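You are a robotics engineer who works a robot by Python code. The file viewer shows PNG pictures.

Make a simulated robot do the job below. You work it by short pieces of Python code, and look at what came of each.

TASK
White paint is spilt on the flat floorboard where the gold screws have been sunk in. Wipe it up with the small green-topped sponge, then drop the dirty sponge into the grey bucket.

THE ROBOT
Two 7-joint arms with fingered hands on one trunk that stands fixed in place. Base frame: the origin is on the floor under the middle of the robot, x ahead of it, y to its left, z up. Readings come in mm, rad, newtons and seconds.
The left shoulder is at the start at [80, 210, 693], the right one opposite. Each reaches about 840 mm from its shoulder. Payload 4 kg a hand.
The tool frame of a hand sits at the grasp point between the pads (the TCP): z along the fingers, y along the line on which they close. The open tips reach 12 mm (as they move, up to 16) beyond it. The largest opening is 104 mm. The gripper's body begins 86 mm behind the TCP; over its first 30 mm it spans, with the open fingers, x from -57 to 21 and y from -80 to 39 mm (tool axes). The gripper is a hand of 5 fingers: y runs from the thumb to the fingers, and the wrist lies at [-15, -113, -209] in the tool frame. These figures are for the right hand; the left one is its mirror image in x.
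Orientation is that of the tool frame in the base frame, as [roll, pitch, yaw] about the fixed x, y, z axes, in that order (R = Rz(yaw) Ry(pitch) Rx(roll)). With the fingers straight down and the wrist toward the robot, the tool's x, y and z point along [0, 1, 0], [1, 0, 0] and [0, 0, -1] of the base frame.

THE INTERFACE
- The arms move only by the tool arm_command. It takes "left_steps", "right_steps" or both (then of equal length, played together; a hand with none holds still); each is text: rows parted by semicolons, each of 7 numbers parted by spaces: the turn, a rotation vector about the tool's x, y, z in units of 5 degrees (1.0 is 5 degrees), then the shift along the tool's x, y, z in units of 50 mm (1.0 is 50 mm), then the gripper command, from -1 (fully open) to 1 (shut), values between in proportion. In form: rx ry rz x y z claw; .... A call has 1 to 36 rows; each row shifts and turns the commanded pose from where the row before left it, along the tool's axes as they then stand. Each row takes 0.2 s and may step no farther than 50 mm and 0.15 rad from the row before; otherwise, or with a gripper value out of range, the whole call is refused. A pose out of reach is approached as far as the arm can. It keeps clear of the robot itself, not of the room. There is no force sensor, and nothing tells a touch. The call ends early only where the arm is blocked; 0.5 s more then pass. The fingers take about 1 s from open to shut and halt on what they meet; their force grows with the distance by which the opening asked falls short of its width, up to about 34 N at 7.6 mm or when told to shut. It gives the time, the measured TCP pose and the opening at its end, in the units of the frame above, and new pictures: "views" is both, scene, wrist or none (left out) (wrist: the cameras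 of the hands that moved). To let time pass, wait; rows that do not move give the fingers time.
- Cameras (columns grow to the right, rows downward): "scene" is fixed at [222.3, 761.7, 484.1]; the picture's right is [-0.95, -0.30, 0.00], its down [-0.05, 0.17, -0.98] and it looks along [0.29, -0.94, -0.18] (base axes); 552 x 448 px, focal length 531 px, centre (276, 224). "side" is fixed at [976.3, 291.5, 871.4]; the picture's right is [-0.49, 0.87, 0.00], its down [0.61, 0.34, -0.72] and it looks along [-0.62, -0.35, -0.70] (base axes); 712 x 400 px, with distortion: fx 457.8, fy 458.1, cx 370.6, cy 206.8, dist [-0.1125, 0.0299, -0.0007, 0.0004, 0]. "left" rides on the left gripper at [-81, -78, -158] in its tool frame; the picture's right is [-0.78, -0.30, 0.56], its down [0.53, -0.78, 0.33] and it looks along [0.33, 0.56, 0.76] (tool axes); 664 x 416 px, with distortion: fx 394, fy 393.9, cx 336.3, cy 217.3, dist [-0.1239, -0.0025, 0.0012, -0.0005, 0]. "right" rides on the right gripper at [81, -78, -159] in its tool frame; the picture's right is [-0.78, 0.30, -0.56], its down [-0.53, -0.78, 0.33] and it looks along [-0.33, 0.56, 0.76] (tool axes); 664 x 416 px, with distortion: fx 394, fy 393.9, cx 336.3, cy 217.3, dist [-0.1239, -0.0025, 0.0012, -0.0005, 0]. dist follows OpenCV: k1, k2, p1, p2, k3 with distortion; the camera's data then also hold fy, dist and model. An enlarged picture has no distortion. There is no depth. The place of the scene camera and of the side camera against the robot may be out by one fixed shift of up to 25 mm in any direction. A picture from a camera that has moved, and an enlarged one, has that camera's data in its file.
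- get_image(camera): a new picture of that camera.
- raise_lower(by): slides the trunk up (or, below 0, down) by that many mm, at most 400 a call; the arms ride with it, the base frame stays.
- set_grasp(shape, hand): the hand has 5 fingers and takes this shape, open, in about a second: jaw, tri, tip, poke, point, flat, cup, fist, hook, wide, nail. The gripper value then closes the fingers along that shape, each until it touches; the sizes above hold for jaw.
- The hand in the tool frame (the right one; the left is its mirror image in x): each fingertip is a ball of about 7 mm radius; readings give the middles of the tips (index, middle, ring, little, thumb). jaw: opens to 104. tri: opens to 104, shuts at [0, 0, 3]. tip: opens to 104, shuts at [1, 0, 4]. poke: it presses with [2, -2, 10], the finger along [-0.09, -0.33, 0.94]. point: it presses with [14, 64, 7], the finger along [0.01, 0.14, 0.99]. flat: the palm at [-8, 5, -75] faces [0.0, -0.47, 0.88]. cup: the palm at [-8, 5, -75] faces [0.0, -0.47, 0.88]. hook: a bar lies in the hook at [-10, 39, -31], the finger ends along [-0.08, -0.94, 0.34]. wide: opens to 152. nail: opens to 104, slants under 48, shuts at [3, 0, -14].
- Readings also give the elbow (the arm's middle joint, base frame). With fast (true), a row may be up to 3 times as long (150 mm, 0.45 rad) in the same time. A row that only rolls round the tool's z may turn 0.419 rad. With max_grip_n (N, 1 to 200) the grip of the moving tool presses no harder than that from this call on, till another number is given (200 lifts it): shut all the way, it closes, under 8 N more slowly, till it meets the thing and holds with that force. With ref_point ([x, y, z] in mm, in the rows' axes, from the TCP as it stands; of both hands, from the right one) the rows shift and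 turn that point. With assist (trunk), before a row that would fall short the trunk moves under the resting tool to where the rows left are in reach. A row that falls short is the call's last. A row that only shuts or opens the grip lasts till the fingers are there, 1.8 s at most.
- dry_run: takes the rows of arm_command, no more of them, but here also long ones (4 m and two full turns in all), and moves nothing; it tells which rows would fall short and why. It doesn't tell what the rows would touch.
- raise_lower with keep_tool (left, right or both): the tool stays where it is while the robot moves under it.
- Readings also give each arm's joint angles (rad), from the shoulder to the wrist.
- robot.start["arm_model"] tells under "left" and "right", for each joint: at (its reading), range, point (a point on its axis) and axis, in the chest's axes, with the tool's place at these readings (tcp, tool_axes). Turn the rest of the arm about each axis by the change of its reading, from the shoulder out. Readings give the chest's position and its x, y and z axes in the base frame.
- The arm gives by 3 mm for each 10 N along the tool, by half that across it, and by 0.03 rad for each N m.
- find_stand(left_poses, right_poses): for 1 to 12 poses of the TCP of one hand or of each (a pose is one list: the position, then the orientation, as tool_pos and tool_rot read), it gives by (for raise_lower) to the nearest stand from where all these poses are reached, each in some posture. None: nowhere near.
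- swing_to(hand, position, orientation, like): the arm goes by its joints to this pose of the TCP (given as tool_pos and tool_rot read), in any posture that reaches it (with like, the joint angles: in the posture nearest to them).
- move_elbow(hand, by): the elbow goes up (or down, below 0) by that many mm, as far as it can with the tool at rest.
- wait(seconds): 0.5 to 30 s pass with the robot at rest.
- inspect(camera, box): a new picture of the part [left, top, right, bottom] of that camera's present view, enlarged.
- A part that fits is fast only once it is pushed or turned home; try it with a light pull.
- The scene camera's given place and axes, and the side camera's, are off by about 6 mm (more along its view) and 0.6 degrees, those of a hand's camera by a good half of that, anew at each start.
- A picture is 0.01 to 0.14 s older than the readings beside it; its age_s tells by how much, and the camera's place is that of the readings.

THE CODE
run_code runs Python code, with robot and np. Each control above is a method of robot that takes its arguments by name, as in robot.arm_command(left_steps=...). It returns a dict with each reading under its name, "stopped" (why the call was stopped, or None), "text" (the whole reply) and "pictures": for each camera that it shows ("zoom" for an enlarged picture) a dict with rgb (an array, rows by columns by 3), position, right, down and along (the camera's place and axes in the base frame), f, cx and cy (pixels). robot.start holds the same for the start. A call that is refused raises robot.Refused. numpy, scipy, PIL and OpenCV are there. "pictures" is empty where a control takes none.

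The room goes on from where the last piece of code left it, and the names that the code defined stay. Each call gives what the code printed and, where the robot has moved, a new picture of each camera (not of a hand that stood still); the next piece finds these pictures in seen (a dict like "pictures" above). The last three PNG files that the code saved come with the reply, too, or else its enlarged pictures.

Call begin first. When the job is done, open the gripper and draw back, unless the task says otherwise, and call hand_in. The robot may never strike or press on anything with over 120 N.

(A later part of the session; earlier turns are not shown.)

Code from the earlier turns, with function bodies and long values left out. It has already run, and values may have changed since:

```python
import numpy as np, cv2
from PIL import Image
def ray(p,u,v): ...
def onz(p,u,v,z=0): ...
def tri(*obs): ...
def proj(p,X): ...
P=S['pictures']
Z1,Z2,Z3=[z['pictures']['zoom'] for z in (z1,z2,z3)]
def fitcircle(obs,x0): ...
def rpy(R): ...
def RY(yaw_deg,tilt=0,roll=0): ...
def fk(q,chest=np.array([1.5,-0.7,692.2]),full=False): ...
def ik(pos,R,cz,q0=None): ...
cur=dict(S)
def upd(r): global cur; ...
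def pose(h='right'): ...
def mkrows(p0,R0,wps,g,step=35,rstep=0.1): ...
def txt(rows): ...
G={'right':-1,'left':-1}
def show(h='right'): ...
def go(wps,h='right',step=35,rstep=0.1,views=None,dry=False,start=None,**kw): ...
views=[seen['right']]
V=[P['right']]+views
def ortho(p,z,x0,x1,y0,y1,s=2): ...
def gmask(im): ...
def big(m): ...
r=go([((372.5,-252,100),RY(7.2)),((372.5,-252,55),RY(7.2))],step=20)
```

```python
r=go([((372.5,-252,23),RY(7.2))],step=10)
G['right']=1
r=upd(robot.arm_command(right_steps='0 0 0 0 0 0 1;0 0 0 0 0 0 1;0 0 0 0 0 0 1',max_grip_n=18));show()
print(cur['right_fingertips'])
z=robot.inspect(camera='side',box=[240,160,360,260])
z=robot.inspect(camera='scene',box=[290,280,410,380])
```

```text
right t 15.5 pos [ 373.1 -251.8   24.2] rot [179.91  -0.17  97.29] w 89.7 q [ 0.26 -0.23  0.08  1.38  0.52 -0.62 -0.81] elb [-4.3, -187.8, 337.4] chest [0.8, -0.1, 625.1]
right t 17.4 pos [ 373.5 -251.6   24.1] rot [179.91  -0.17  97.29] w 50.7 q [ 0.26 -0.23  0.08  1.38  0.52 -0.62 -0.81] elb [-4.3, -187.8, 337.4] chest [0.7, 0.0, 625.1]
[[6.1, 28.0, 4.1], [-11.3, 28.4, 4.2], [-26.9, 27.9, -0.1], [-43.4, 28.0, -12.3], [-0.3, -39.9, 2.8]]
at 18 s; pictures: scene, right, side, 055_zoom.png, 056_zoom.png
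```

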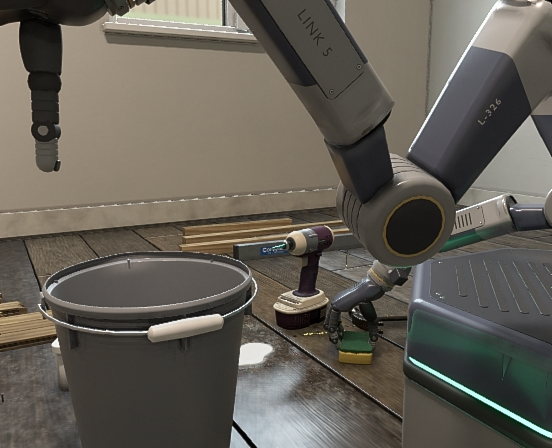

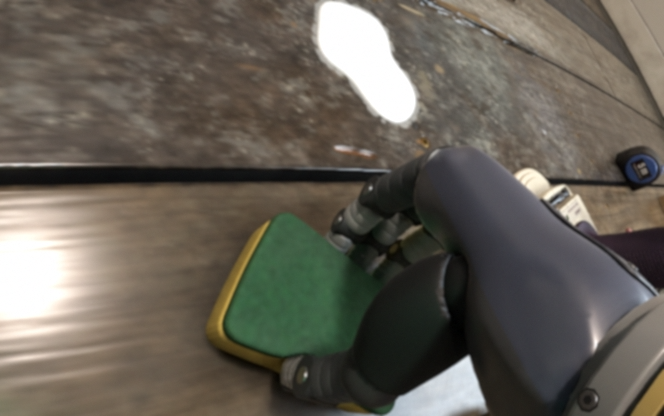

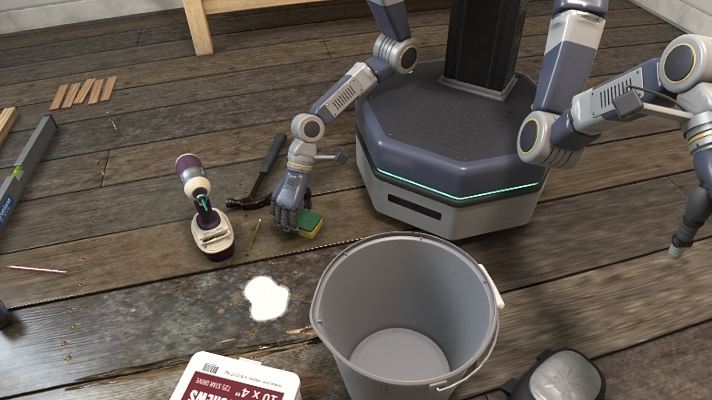

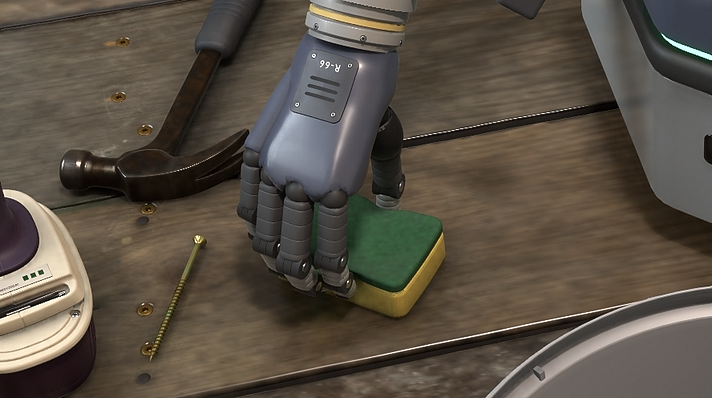

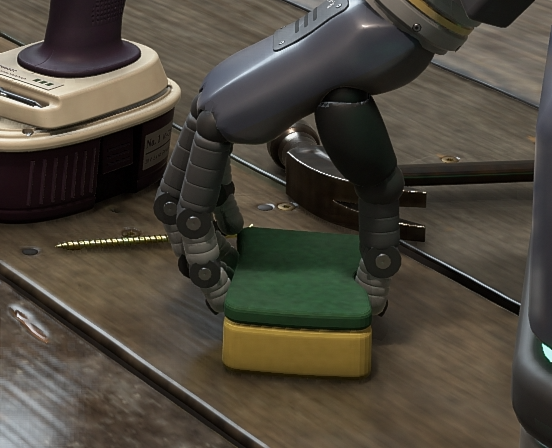

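```python
grip0=robot.get_image(camera='right')['pictures']['right']
r=go([((373,-252,60),RY(7.2))],step=10)
r=go([((470,-215,70),RY(4))],step=25,views='wrist')
print(cur['right_fingertips'])
def grid(im,x0,x1,y0,y1,s=2,d=20):
    im=im.copy()
    for x in range(int(np.ceil(x0/d)*d),x1,d):
        i=int((x1-x)*s);cv2.line(im,(0,i),(8,i),(0,255,255),1);cv2.putText(im,str(x),(10,i+4),0,0.35,(0,255,255),1)
    for y in range(int(np.ceil(y0/d)*d),y1,d):
        j=int((y1-y)*s);cv2.line(im,(j,0),(j,8),(0,255,255),1);cv2.putText(im,str(y),(j-15,20),0,0.35,(0,255,255),1)
    return im
B=(440,720,-380,-80)
Image.fromarray(np.hstack([grid(ortho(p,0,*B),*B) for p in (V[2],r['pictures']['right'])])).save('ortho.png')
print('bit tip',tri((V[0],229,229),(V[1],251,209),(V[2],338,221),(V[4],570,126)))
print('chuck',tri((V[0],248,261),(V[1],272,246),(V[2],362,262),(V[4],597,181)))
```

```text
right t 20.4 pos [ 372.1 -252.2   60.4] rot [-179.97   -0.17   97.29] w 0.2 q [ 0.27 -0.27  0.08  1.53  0.46 -0.72 -0.73] elb [-16.0, -183.3, 340.7] chest [0.7, 0.0, 625.1]
right t 22.0 pos [ 470.8 -216.1   70. ] rot [-179.79    0.17   93.97] w 0.1 q [ 0.21  0.01 -0.12  1.35  0.15 -0.72 -0.25] elb [63.2, -209.8, 326.5] chest [0.9, 0.0, 625.1]
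[[6.7, -2.5, 2.6], [-13.4, 0.9, 5.0], [-27.3, 1.3, 1.1], [-42.7, 2.0, -12.3], [4.0, -21.3, 2.4]]
bit tip (array([ 566.24, -332.21,  191.49]), [0.8, 1.2, 2.0, 1.0])
chuck (array([ 542.01, -371.72,  191.37]), [0.5, 0.8, 1.7, 1.2])
at 22 s; pictures: scene, right, side, ortho.png
```

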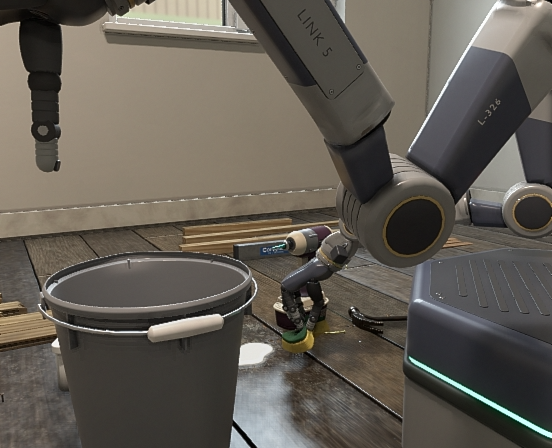

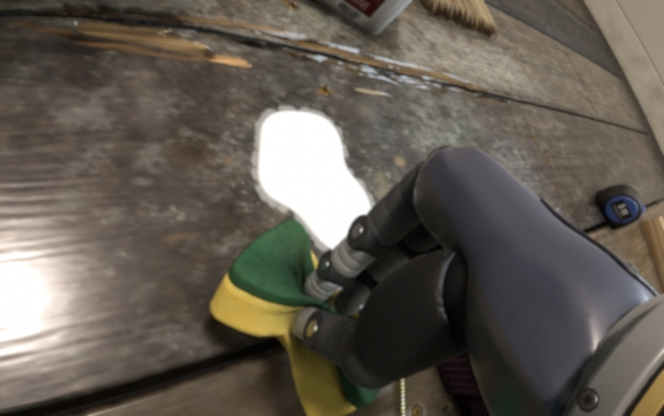

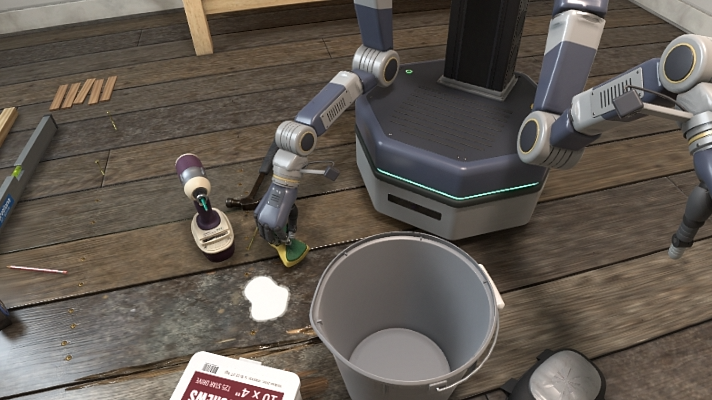

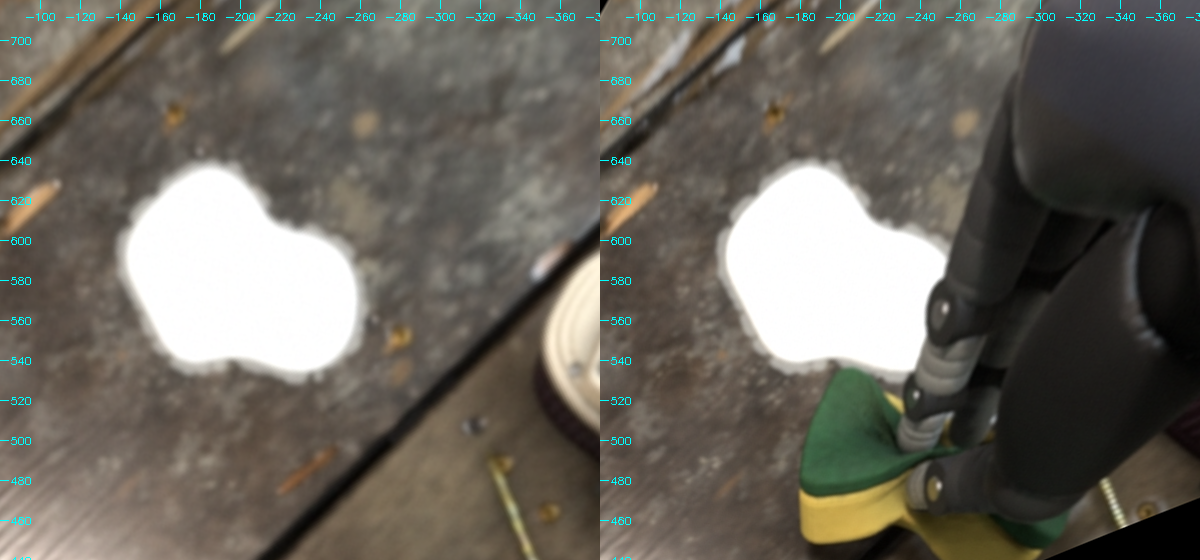

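```python
z=robot.inspect(camera='scene',box=[250,280,350,370])
r=go([((373,-252,60),RY(7.2)),((373,-252,27),RY(7.2))],step=25)
def g_of(w): return 1-2*w/104
rows=[[0,0,0,0,0,0,g_of(w)] for w in (10,20,30,38,44,44,44,44)]
G['right']=g_of(44)
r=upd(robot.arm_command(right_steps=txt(rows)));show()
r=upd(robot.wait(seconds=1.5));show();print(cur['right_fingertips'])
z=robot.inspect(camera='side',box=[240,160,360,260])
z=robot.inspect(camera='scene',box=[290,280,410,380])
```

```text
right t 23.8 pos [ 373.8 -251.7   31.6] rot [179.51   0.4   96.49] w 0.1 q [ 0.26 -0.24  0.08  1.41  0.5  -0.61 -0.77] elb [-4.9, -186.0, 339.6] chest [1.6, 0.3, 625.1]
right t 26.5 pos [ 374.  -252.5   27.4] rot [179.34   0.06  96.89] w 35.6 q [ 0.25 -0.24  0.09  1.4   0.52 -0.61 -0.8 ] elb [-9.7, -187.4, 337.9] chest [1.9, 0.1, 624.9]
right t 28.1 pos [ 374.2 -252.5   27.3] rot [179.34   0.06  96.89] w 38.5 q [ 0.25 -0.24  0.09  1.4   0.52 -0.61 -0.8 ] elb [-9.7, -187.4, 337.9] chest [1.9, 0.1, 624.9]
[[6.3, 26.7, 4.7], [-11.9, 27.9, 4.2], [-28.5, 23.8, -0.1], [-42.7, 23.7, -12.3], [0.9, -29.3, 3.7]]
at 28 s; pictures: scene, right, side, 062_zoom.png, 066_zoom.png, 067_zoom.png
```

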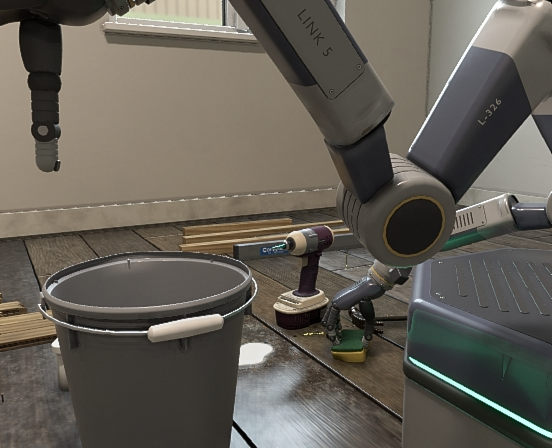

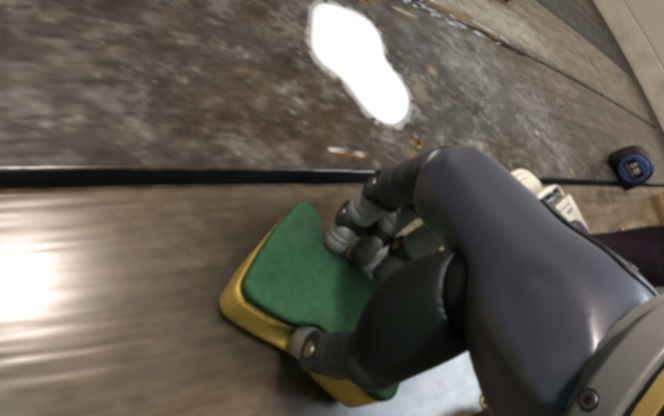

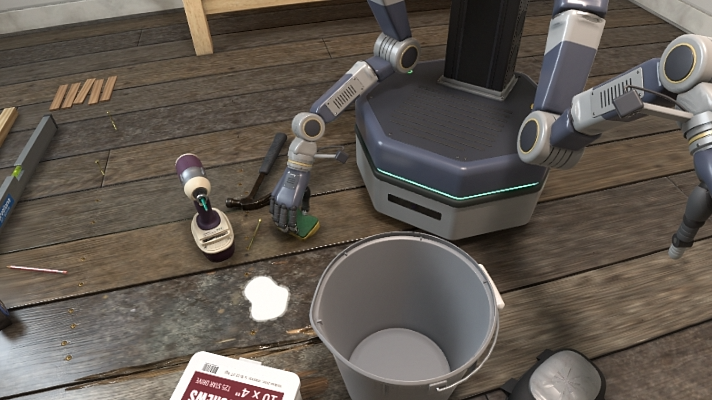

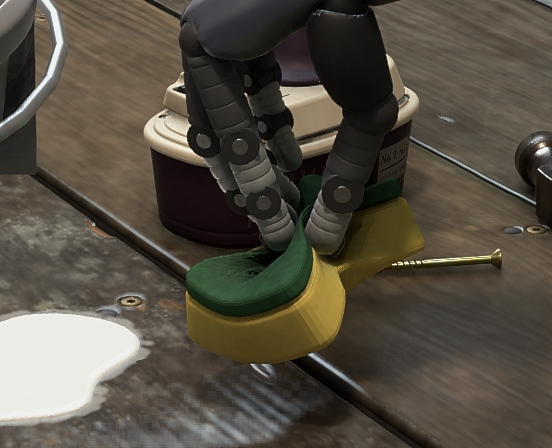

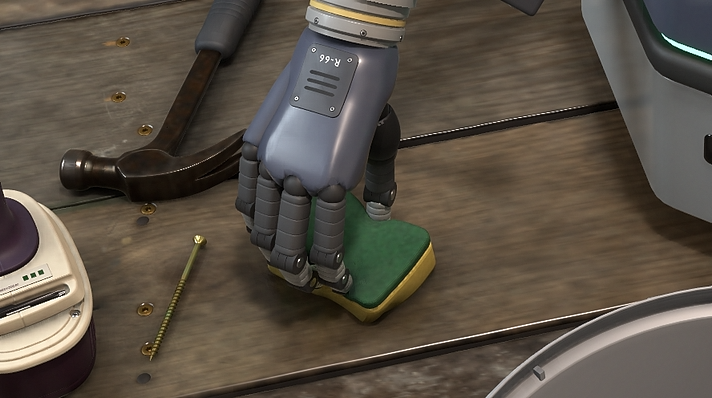

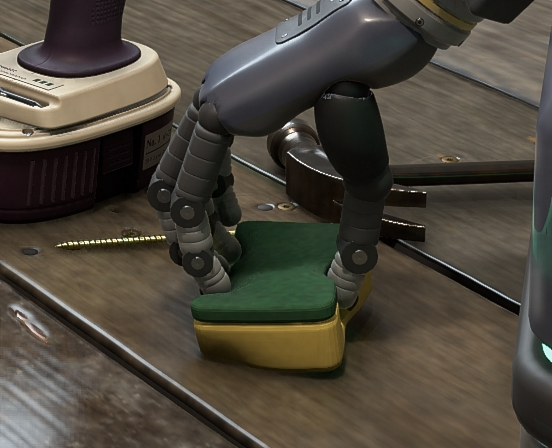

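```python
rows=[[0,0,0,0,0,0,g_of(w)] for w in (52,60,68,76,84,92,92)]
G['right']=g_of(92)
r=upd(robot.arm_command(right_steps=txt(rows)));show()
r=go([((365,-245,130),RY(7.2))],step=20,views='wrist')
p=r['pictures']['right']
def sponge_fit(p,z=29):
    im=ortho(p,z,300,450,-340,-170);m=big(gmask(im));ii,jj=np.nonzero(m)
    return cv2.minAreaRect(np.c_[450-ii/2,-170-jj/2].astype(np.float32))
print(sponge_fit(p),sponge_fit(V[4]))
z=robot.inspect(camera='side',box=[240,160,360,260])
z=robot.inspect(camera='scene',box=[290,280,410,380])
```

```text
right t 31.2 pos [ 371.8 -249.5   26.5] rot [179.56  -0.17  97.12] w 90.4 q [ 0.25 -0.24  0.09  1.39  0.52 -0.61 -0.8 ] elb [-6.4, -185.8, 338.3] chest [1.0, 0.2, 625.4]
right t 32.8 pos [ 365.3 -246.7  131.5] rot [179.97   0.11  97.12] w 90.4 q [ 0.27 -0.33  0.07  1.81  0.36 -0.91 -0.59] elb [-31.1, -174.5, 348.2] chest [1.0, 0.2, 625.4]
((370.6783142089844, -262.5389709472656), (93.02546691894531, 64.37091064453125), 84.80557250976562) ((371.2541809082031, -256.3327941894531), (63.950927734375, 92.8935317993164), 7.305758953094482)
at 33 s; pictures: scene, right, side, 071_zoom.png, 072_zoom.png
```

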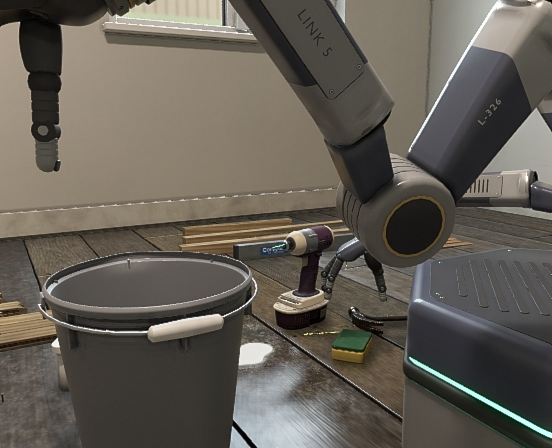

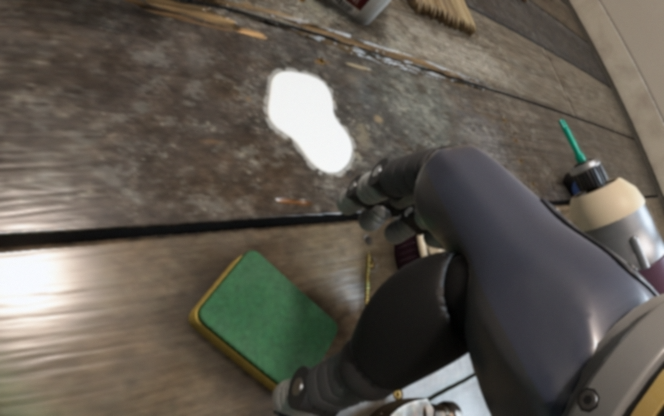

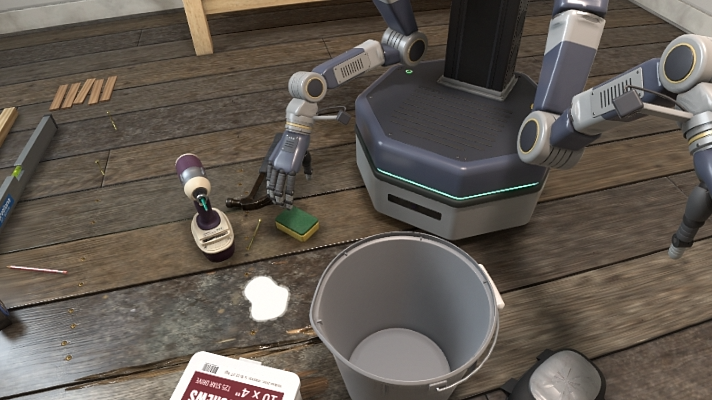

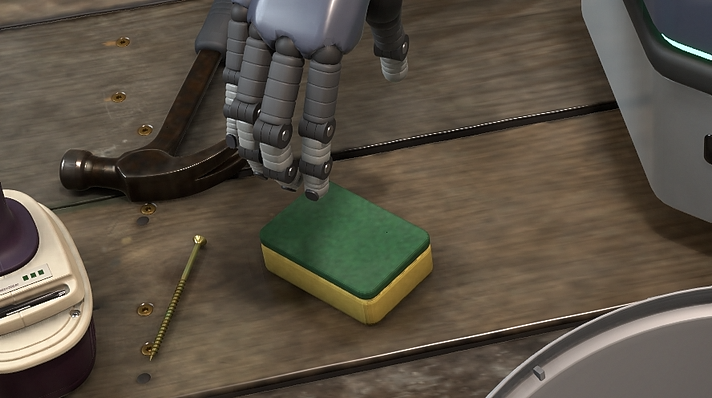

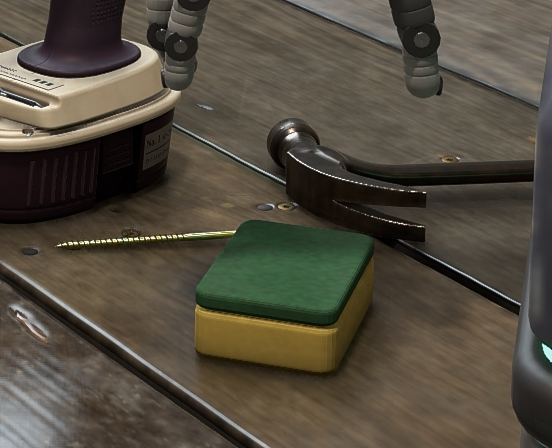

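```python
r=go([((372,-259,80),RY(-5.2)),((372,-259,45),RY(-5.2))],step=20)
r=go([((372,-259,22),RY(-5.2))],step=10)
rows=[[0,0,0,0,0,0,g_of(w)] for w in (80,70,62,56,51,46,46,46)]
G['right']=g_of(46)
r=upd(robot.arm_command(right_steps=txt(rows)));show()
r=upd(robot.wait(seconds=1.5));show();print(cur['right_fingertips'])
z=robot.inspect(camera='side',box=[240,160,360,260])
z=robot.inspect(camera='scene',box=[290,280,410,380])
```

```text
right t 34.2 pos [ 371.6 -258.4   45.4] rot [-179.74    0.     84.97] w 90.4 q [ 0.32 -0.28 -0.01  1.49  0.23 -0.59 -0.37] elb [-15.3, -178.7, 338.6] chest [1.0, 0.2, 625.4]
right t 36.2 pos [ 373.6 -260.4   21.6] rot [179.85   0.06  84.51] w 90.4 q [-0.24 -0.28  0.34  1.38  0.16 -0.47 -0.09] elb [-21.3, -229.5, 344.1] chest [1.0, 0.1, 625.3]
right t 39.7 pos [ 373.9 -260.3   22. ] rot [179.74   0.23  84.8 ] w 38.3 q [-0.24 -0.28  0.34  1.39  0.16 -0.47 -0.09] elb [-21.3, -229.5, 344.1] chest [1.0, 0.1, 625.3]
right t 41.3 pos [ 373.8 -260.3   21.9] rot [179.74   0.23  84.8 ] w 41.0 q [-0.24 -0.28  0.34  1.39  0.16 -0.47 -0.09] elb [-21.3, -229.5, 344.1] chest [1.0, 0.1, 625.3]
[[5.5, 29.4, 4.6], [-11.1, 26.6, 4.3], [-27.9, 23.7, 0.8], [-43.4, 23.1, -11.2], [1.1, -33.2, 4.0]]
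at 41 s; pictures: scene, right, side, 078_zoom.png, 079_zoom.png
```

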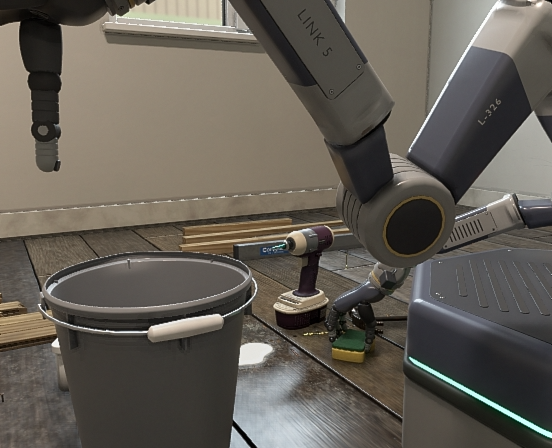

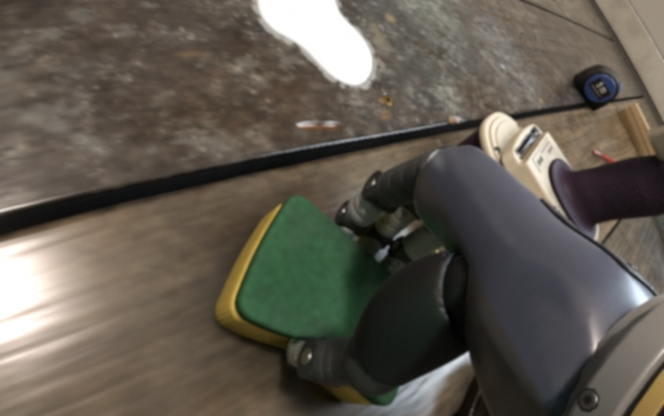

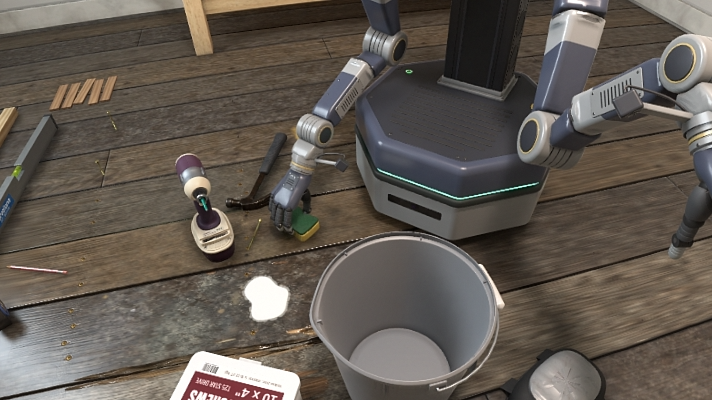

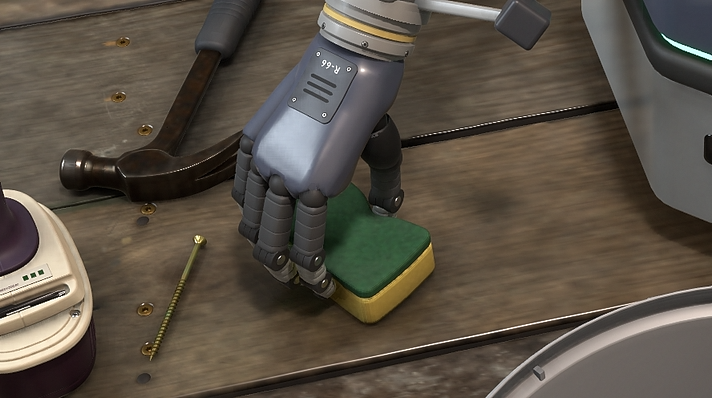

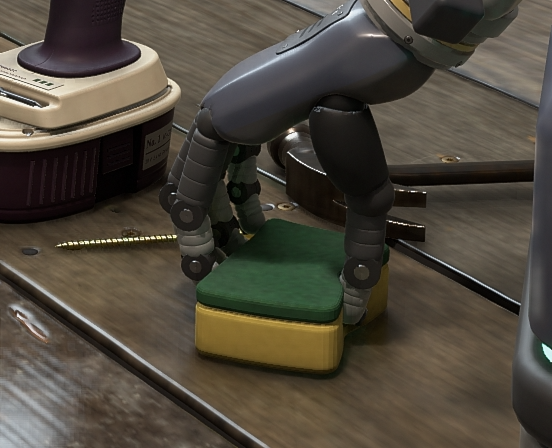

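```python
CMD=pose()
def mv(wps,**kw):
    global CMD
    r=go(wps,start=CMD,**kw)
    if not kw.get('dry'):
        CMD=(np.array(wps[-1][0],float),wps[-1][1]);print('  err',pose()[0]-CMD[0])
    return r
r=mv([((374,-260,55),RY(-5.2))],step=10)
r=mv([((490,-215,55),RY(0))],step=20)
print(cur['right_fingertips'])
z=robot.inspect(camera='side',box=[220,200,340,330])
z=robot.inspect(camera='scene',box=[230,290,350,390])
mv([((490,-215,18),RY(0)),((600,-230,18),RY(0)),((635,-185,18),RY(0)),((635,-165,18),RY(0)),((530,-160,18),RY(0))],dry=True)
```

```text
right t 42.5 pos [ 373.1 -259.5   54.3] rot [-179.97   -0.34   84.68] w 41.0 q [-0.23 -0.31  0.34  1.52  0.16 -0.58 -0.07] elb [-29.8, -229.6, 344.0] chest [1.0, 0.1, 625.3]
  err [-0.9  0.5 -0.7]
right t 44.4 pos [ 487.9 -214.4   53.7] rot [-179.74   -0.11   89.5 ] w 41.0 q [-0.24  0.07  0.33  1.23  0.06 -0.66 -0.13] elb [81.6, -201.8, 325.1] chest [1.3, 0.2, 625.3]
  err [-2.1  0.6 -1.3]
[[5.5, 29.4, 4.6], [-11.1, 26.6, 4.3], [-27.9, 23.7, 0.8], [-43.4, 23.1, -11.2], [1.1, -33.2, 4.0]]
every row is in reach
right fingertips at the last pose, as now bent (base frame): [[558.0, -154.0, 12.0], [556.0, -171.0, 13.0], [553.0, -188.0, 16.0], [552.0, -203.0, 29.0], [496.0, -159.0, 13.0]]
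at 44 s; pictures: scene, right, side, 083_zoom.png, 084_zoom.png
```

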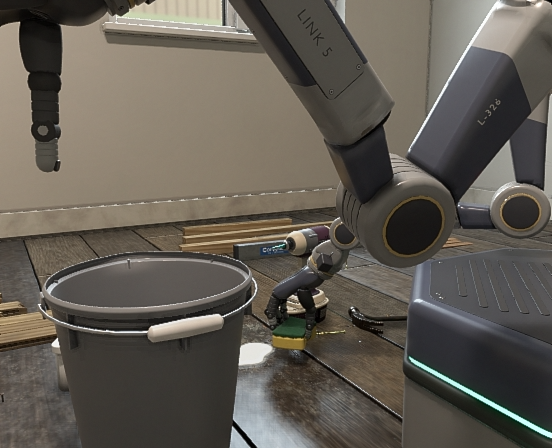

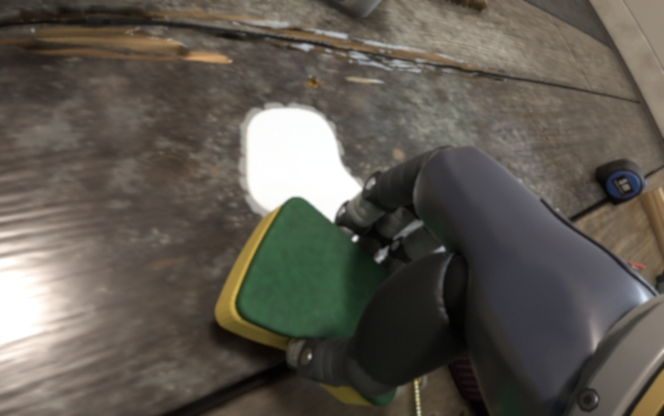

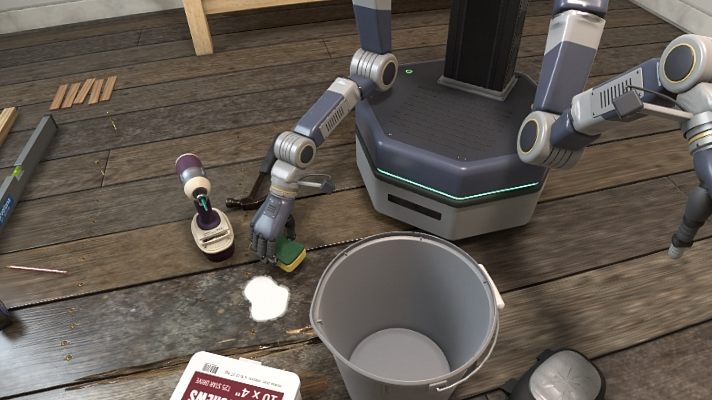

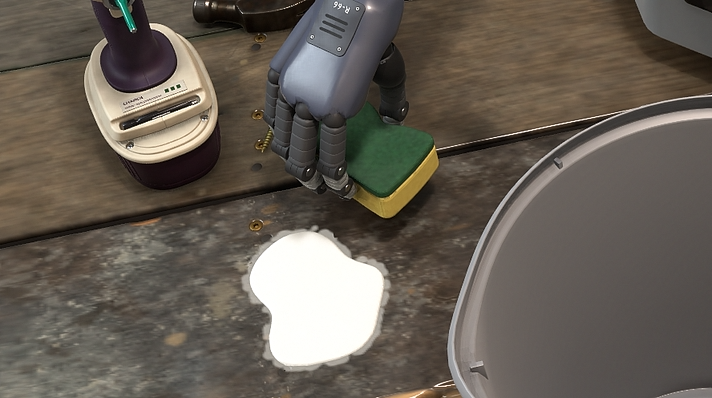

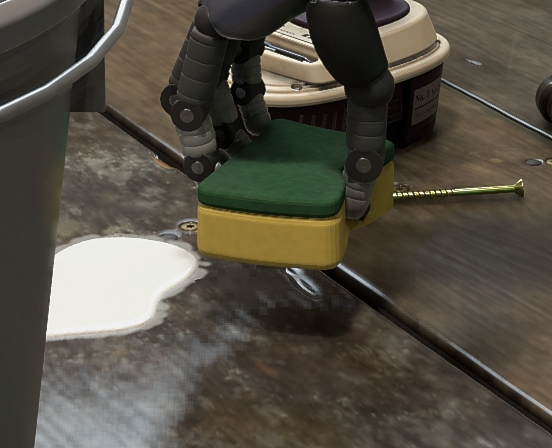

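```python
r=mv([((632,-178,55),RY(0))],step=20)
r=mv([((632,-178,30),RY(0)),((632,-178,25),RY(0)),((632,-178,19.5),RY(0))],step=7,views='wrist')
Image.fromarray(r['pictures']['right']['rgb']).save('a.png')
r=mv([((540,-178,19.5),RY(0))],step=6,views='wrist')
Image.fromarray(r['pictures']['right']['rgb']).save('b.png')
print(cur['right_fingertips'])
r=mv([((540,-178,50),RY(0)),((480,-215,80),RY(0))],step=15)
z=robot.inspect(camera='side',box=[220,200,340,330])
Image.fromarray(z['pictures']['zoom']['rgb']).save('c.png')
```

```text
right t 46.4 pos [ 632.6 -178.6   53.8] rot [-179.74   -0.11   89.5 ] w 41.0 q [-0.15  0.63  0.32  0.54 -0.17 -0.51 -0.04] elb [240.1, -178.0, 374.3] chest [2.1, 0.3, 625.7]
  err [ 0.6 -0.6 -1.2]
right t 48.1 pos [ 632.5 -179.3   18.9] rot [-179.97    0.06   89.95] w 40.9 q [-0.08  0.73  0.3   0.24 -0.24 -0.3  -0.01] elb [265.1, -186.6, 389.1] chest [1.9, 0.3, 625.8]
  err [ 0.5 -1.3 -0.6]
right t 52.0 pos [ 539.3 -177.9   20.1] rot [-179.97    0.06   90.07] w 41.3 q [-0.28  0.29  0.36  0.88 -0.08 -0.51 -0.04] elb [140.2, -185.1, 334.9] chest [1.7, 0.3, 626.2]
  err [-0.7  0.1  0.6]
[[5.5, 29.4, 4.6], [-11.1, 26.6, 4.3], [-27.9, 23.7, 0.8], [-43.4, 23.1, -11.2], [1.6, -31.7, 3.2]]
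right t 54.8 pos [ 479.  -215.7   79.2] rot [-179.85   -0.06   89.95] w 42.0 q [-0.28  0.03  0.36  1.36  0.07 -0.74 -0.12] elb [69.7, -205.6, 323.7] chest [1.7, 0.2, 626.2]
  err [-1.  -0.7 -0.8]
at 55 s; pictures: scene, right, side, a.png, b.png, c.png
```

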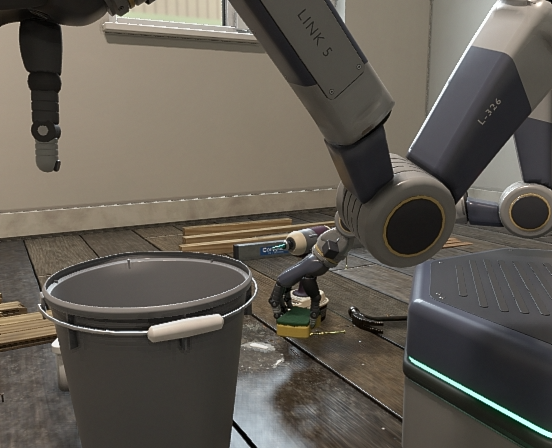

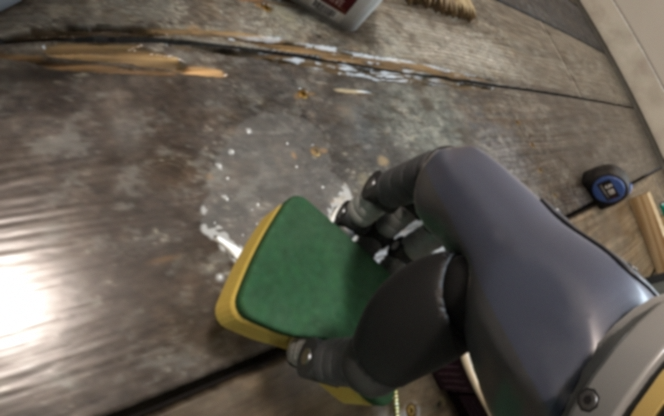

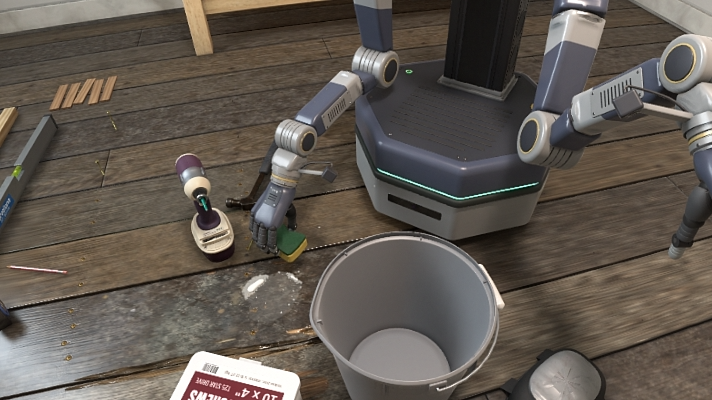

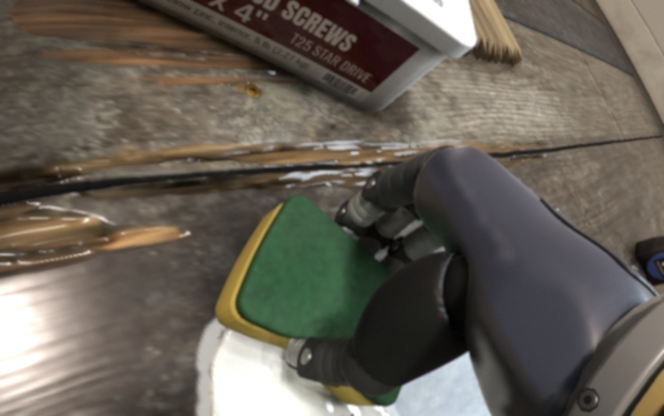

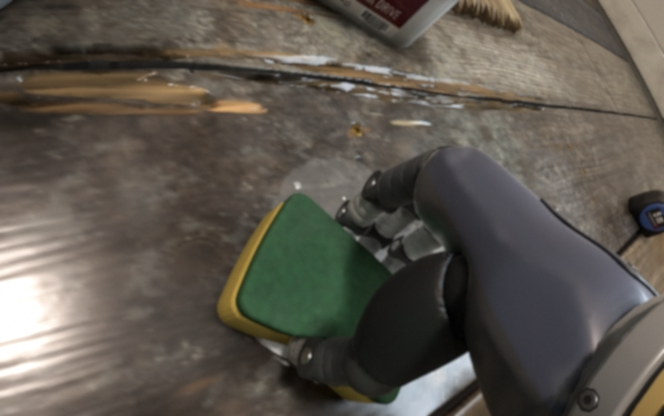

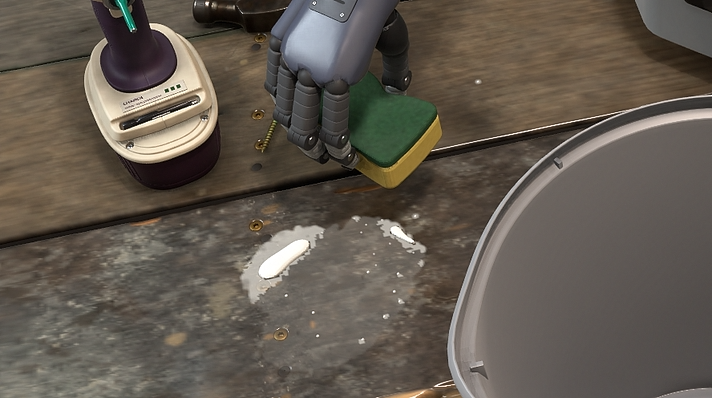

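```python
def sidemap(name='map.png'):
    z=robot.inspect(camera='side',box=[205,235,335,345])['pictures']['zoom']
    z=dict(z);z['position']=np.array(z['position'])+np.array([2.,3.,-13.])
    B=(440,700,-330,-70)
    im=grid(ortho(z,0,*B,s=3),*B,s=3);Image.fromarray(im).save(name);return z,im
zz,im0=sidemap('map0.png')
r=mv([((610,-238,50),RY(0))],step=20)
r=mv([((610,-238,28),RY(0)),((610,-238,19.5),RY(0)),((545,-238,19.5),RY(0)),((497,-185,19.5),RY(0))],step=6)
r=mv([((495,-158,19.5),RY(0)),((625,-158,19.5),RY(0))],step=6)
r=mv([((625,-160,50),RY(0)),((450,-215,110),RY(0))],step=15)
print(cur['right_fingertips'])
zz,im1=sidemap('map1.png')
```

```text
right t 56.6 pos [ 608.8 -238.8   47.3] rot [-179.68   -0.11   90.01] w 42.0 q [-0.06  0.55  0.39  0.64  0.01 -0.54 -0.35] elb [218.2, -195.4, 363.9] chest [2.1, 0.2, 626.2]
  err [-1.2 -0.8 -2.7]
right t 62.8 pos [ 496.5 -185.5   19. ] rot [-179.85    0.     89.95] w 42.0 q [-0.32  0.13  0.35  1.05 -0.04 -0.53 -0.01] elb [96.8, -201.0, 325.3] chest [1.6, 0.3, 626.2]
  err [-0.5 -0.5 -0.5]
right t 68.8 pos [ 624.2 -159.2   18. ] rot [-179.74   -0.11   89.95] w 42.2 q [-0.16  0.68  0.38  0.31 -0.33 -0.33  0.06] elb [254.1, -172.9, 382.4] chest [1.9, 0.9, 626.4]
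  err [-0.8 -1.2 -1.5]
right t 72.4 pos [ 448.6 -215.6  107.8] rot [-179.85   -0.11   89.95] w 42.3 q [-0.32 -0.09  0.36  1.55  0.07 -0.83 -0.06] elb [34.3, -217.2, 331.3] chest [1.6, 0.8, 626.4]
  err [-1.4 -0.6 -2.2]
[[6.4, 28.2, 4.1], [-11.1, 26.6, 4.3], [-27.6, 23.3, 0.6], [-43.4, 23.1, -11.2], [0.4, -33.8, 2.3]]
at 72 s; pictures: scene, right, side, map0.png, map1.png
```

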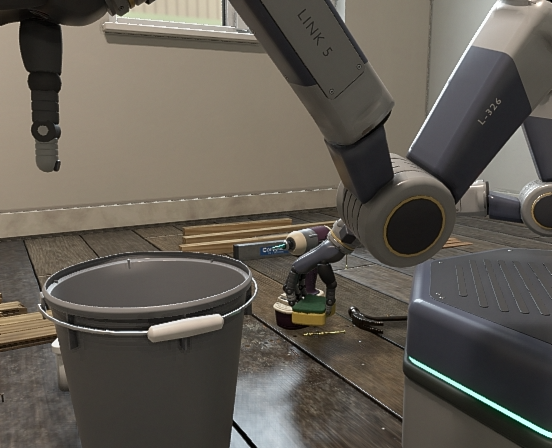

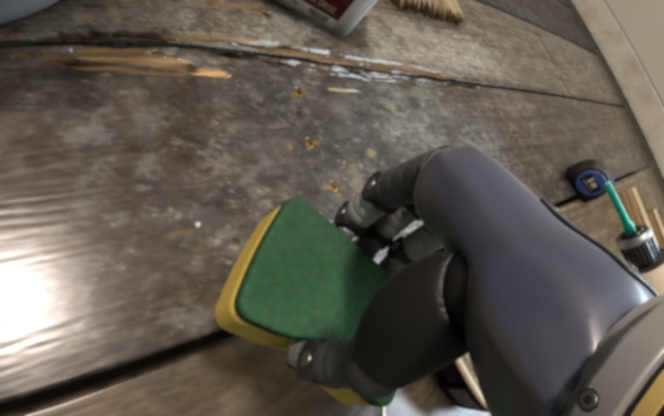

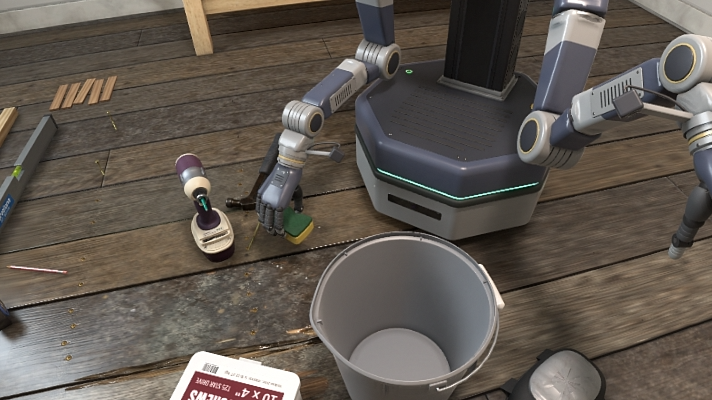

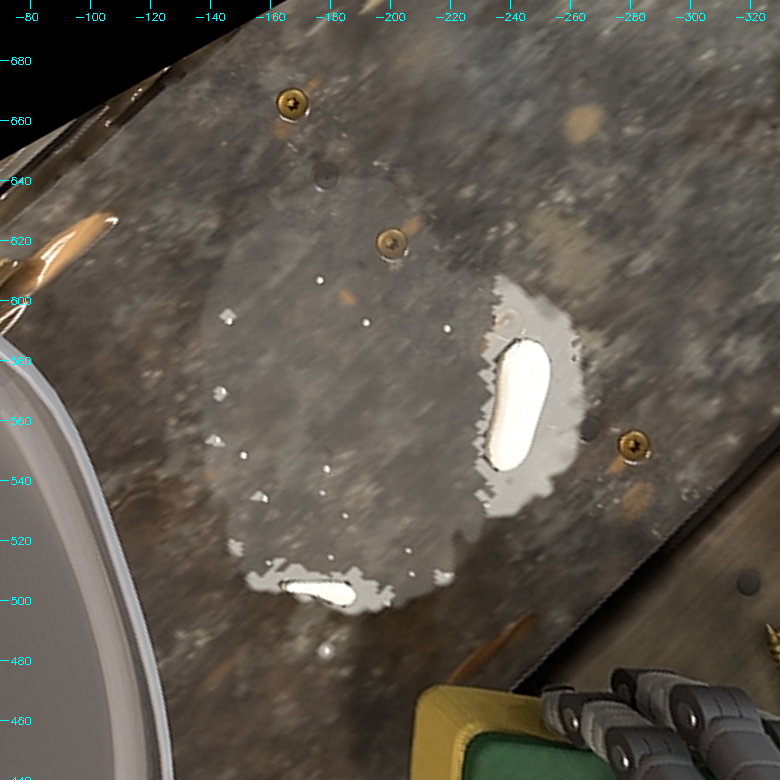

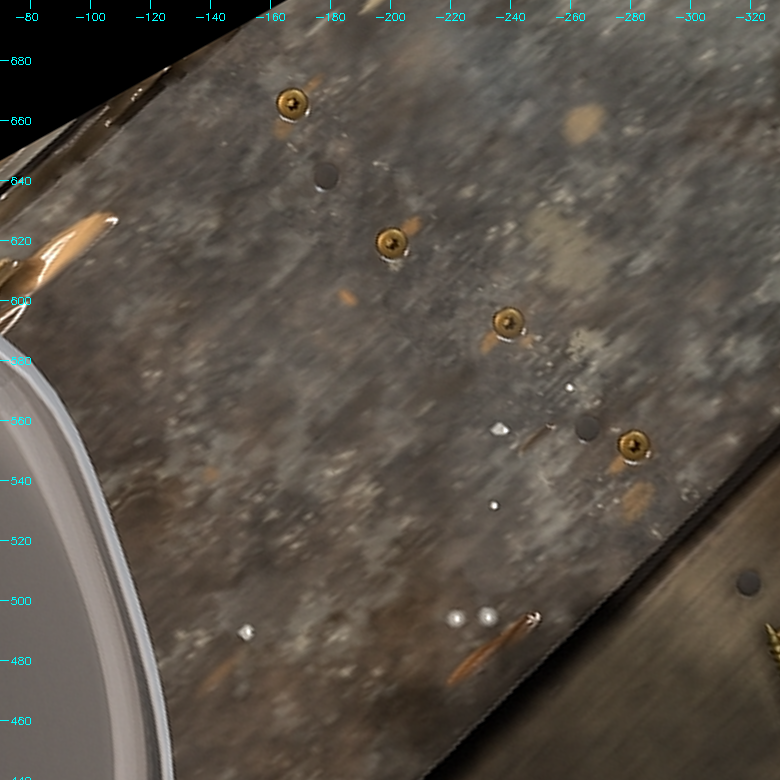

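```python
r=mv([((482,-163,50),RY(0))],step=20)
r=mv([((482,-163,28),RY(0)),((482,-163,19.5),RY(0)),((502,-170,19.5),RY(0)),((500,-215,19.5),RY(0)),((535,-240,19.5),RY(0)),((600,-240,19.5),RY(0))],step=6)
r=mv([((600,-215,19.5),RY(0)),((530,-215,19.5),RY(0))],step=6)
r=mv([((530,-215,45),RY(0))],step=6)
r=mv([((430,-215,130),RY(0))],step=15)
print(cur['right_fingertips'])
zz,im1=sidemap('map2.png')
z=robot.inspect(camera='scene',box=[230,270,370,400])
Image.fromarray(z['pictures']['zoom']['rgb']).save('c.png')
```

```text
right t 73.8 pos [ 479.9 -162.9   48.8] rot [-179.74   -0.11   89.95] w 42.3 q [-0.38  0.05  0.28  1.23 -0.11 -0.64  0.16] elb [75.5, -206.6, 326.1] chest [1.7, 0.8, 626.4]
  err [-2.1  0.1 -1.2]
Traceback (most recent call last):
  File "code20", line 3, in <module>
    r=mv([((482,-163,28),RY(0)),((482,-163,19.5),RY(0)),((502,-170,19.5),RY(0)),((500,-215,19.5),RY(0)),((535,-240,19.5),RY(0)),((600,-240,19.5),RY(0))],step=6)
  File "code17", line 5, in mv
    r=go(wps,start=CMD,**kw)
  File "code6", line 32, in go
    assert len(rows)<=36,len(rows)
           ^^^^^^^^^^^^^
AssertionError: 37
at 74 s; pictures: scene, right, side
```

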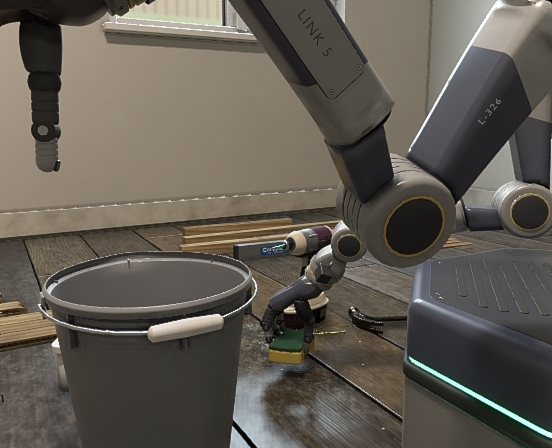

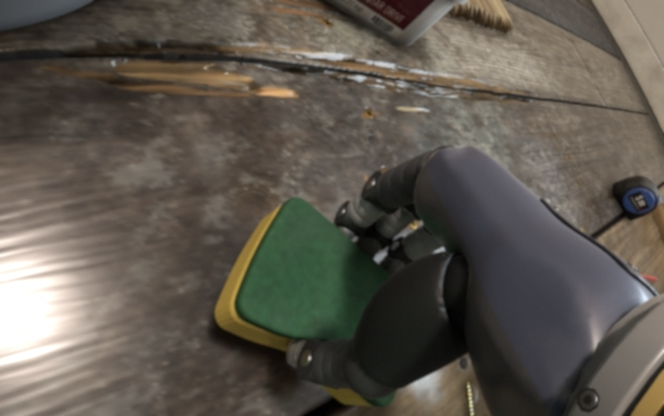

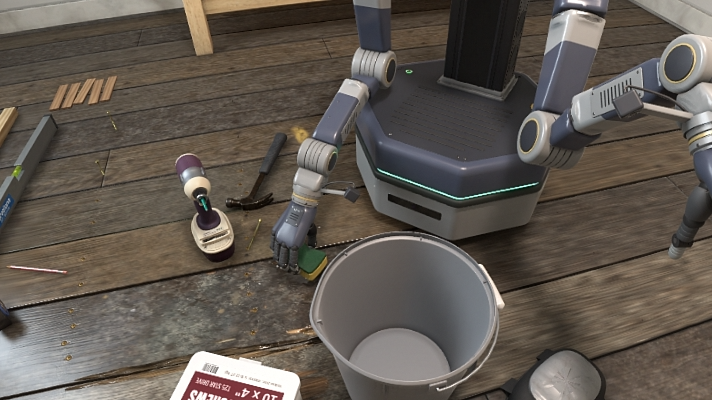

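```python
r=mv([((482,-163,28),RY(0)),((482,-163,19.5),RY(0)),((502,-170,19.5),RY(0)),((500,-215,19.5),RY(0))],step=6)
r=mv([((535,-240,19.5),RY(0)),((600,-240,19.5),RY(0))],step=6)
r=mv([((600,-215,19.5),RY(0)),((530,-215,19.5),RY(0))],step=6)
r=mv([((530,-215,45),RY(0))],step=6)
r=mv([((430,-215,130),RY(0))],step=15)
print(cur['right_fingertips'])
zz,im1=sidemap('map2.png')
z=robot.inspect(camera='scene',box=[230,270,370,400])
Image.fromarray(z['pictures']['zoom']['rgb']).save('c.png')
```

```text
right t 77.7 pos [ 498.8 -215.2   19.1] rot [-179.74   -0.11   89.95] w 42.3 q [-0.2   0.14  0.33  1.04  0.08 -0.54 -0.19] elb [102.2, -201.0, 326.9] chest [1.6, 0.8, 626.4]
  err [-1.2 -0.2 -0.4]
right t 82.1 pos [ 598.4 -241.3   19.1] rot [-179.68   -0.06   89.9 ] w 42.3 q [-0.03  0.55  0.4   0.53  0.05 -0.44 -0.42] elb [222.2, -199.0, 359.5] chest [1.9, -0.1, 624.7]
  err [-1.6 -1.3 -0.4]
right t 85.7 pos [ 530.4 -215.8   19.6] rot [179.97   0.06  89.84] w 42.2 q [-0.21  0.26  0.4   0.92  0.05 -0.52 -0.25] elb [134.6, -190.2, 331.8] chest [1.6, 0.0, 624.7]
  err [ 0.4 -0.8  0.1]
right t 87.1 pos [ 527.7 -214.2   44. ] rot [-179.85   -0.06   89.95] w 42.2 q [-0.23  0.23  0.39  1.04  0.04 -0.62 -0.21] elb [125.0, -191.1, 328.9] chest [1.8, -0.1, 624.7]
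  err [-2.3  0.8 -1. ]
right t 89.2 pos [ 428.8 -215.9  128. ] rot [-179.97   -0.17   89.84] w 41.8 q [-0.3  -0.16  0.33  1.68  0.07 -0.88 -0.03] elb [16.1, -222.6, 332.9] chest [1.5, -0.1, 624.7]
  err [-1.2 -0.9 -2. ]
[[6.0, 29.0, 4.7], [-11.1, 26.6, 4.3], [-28.1, 24.0, 0.5], [-43.4, 23.1, -11.2], [0.6, -32.8, 3.7]]
at 89 s; pictures: scene, right, side, map2.png, c.png
```

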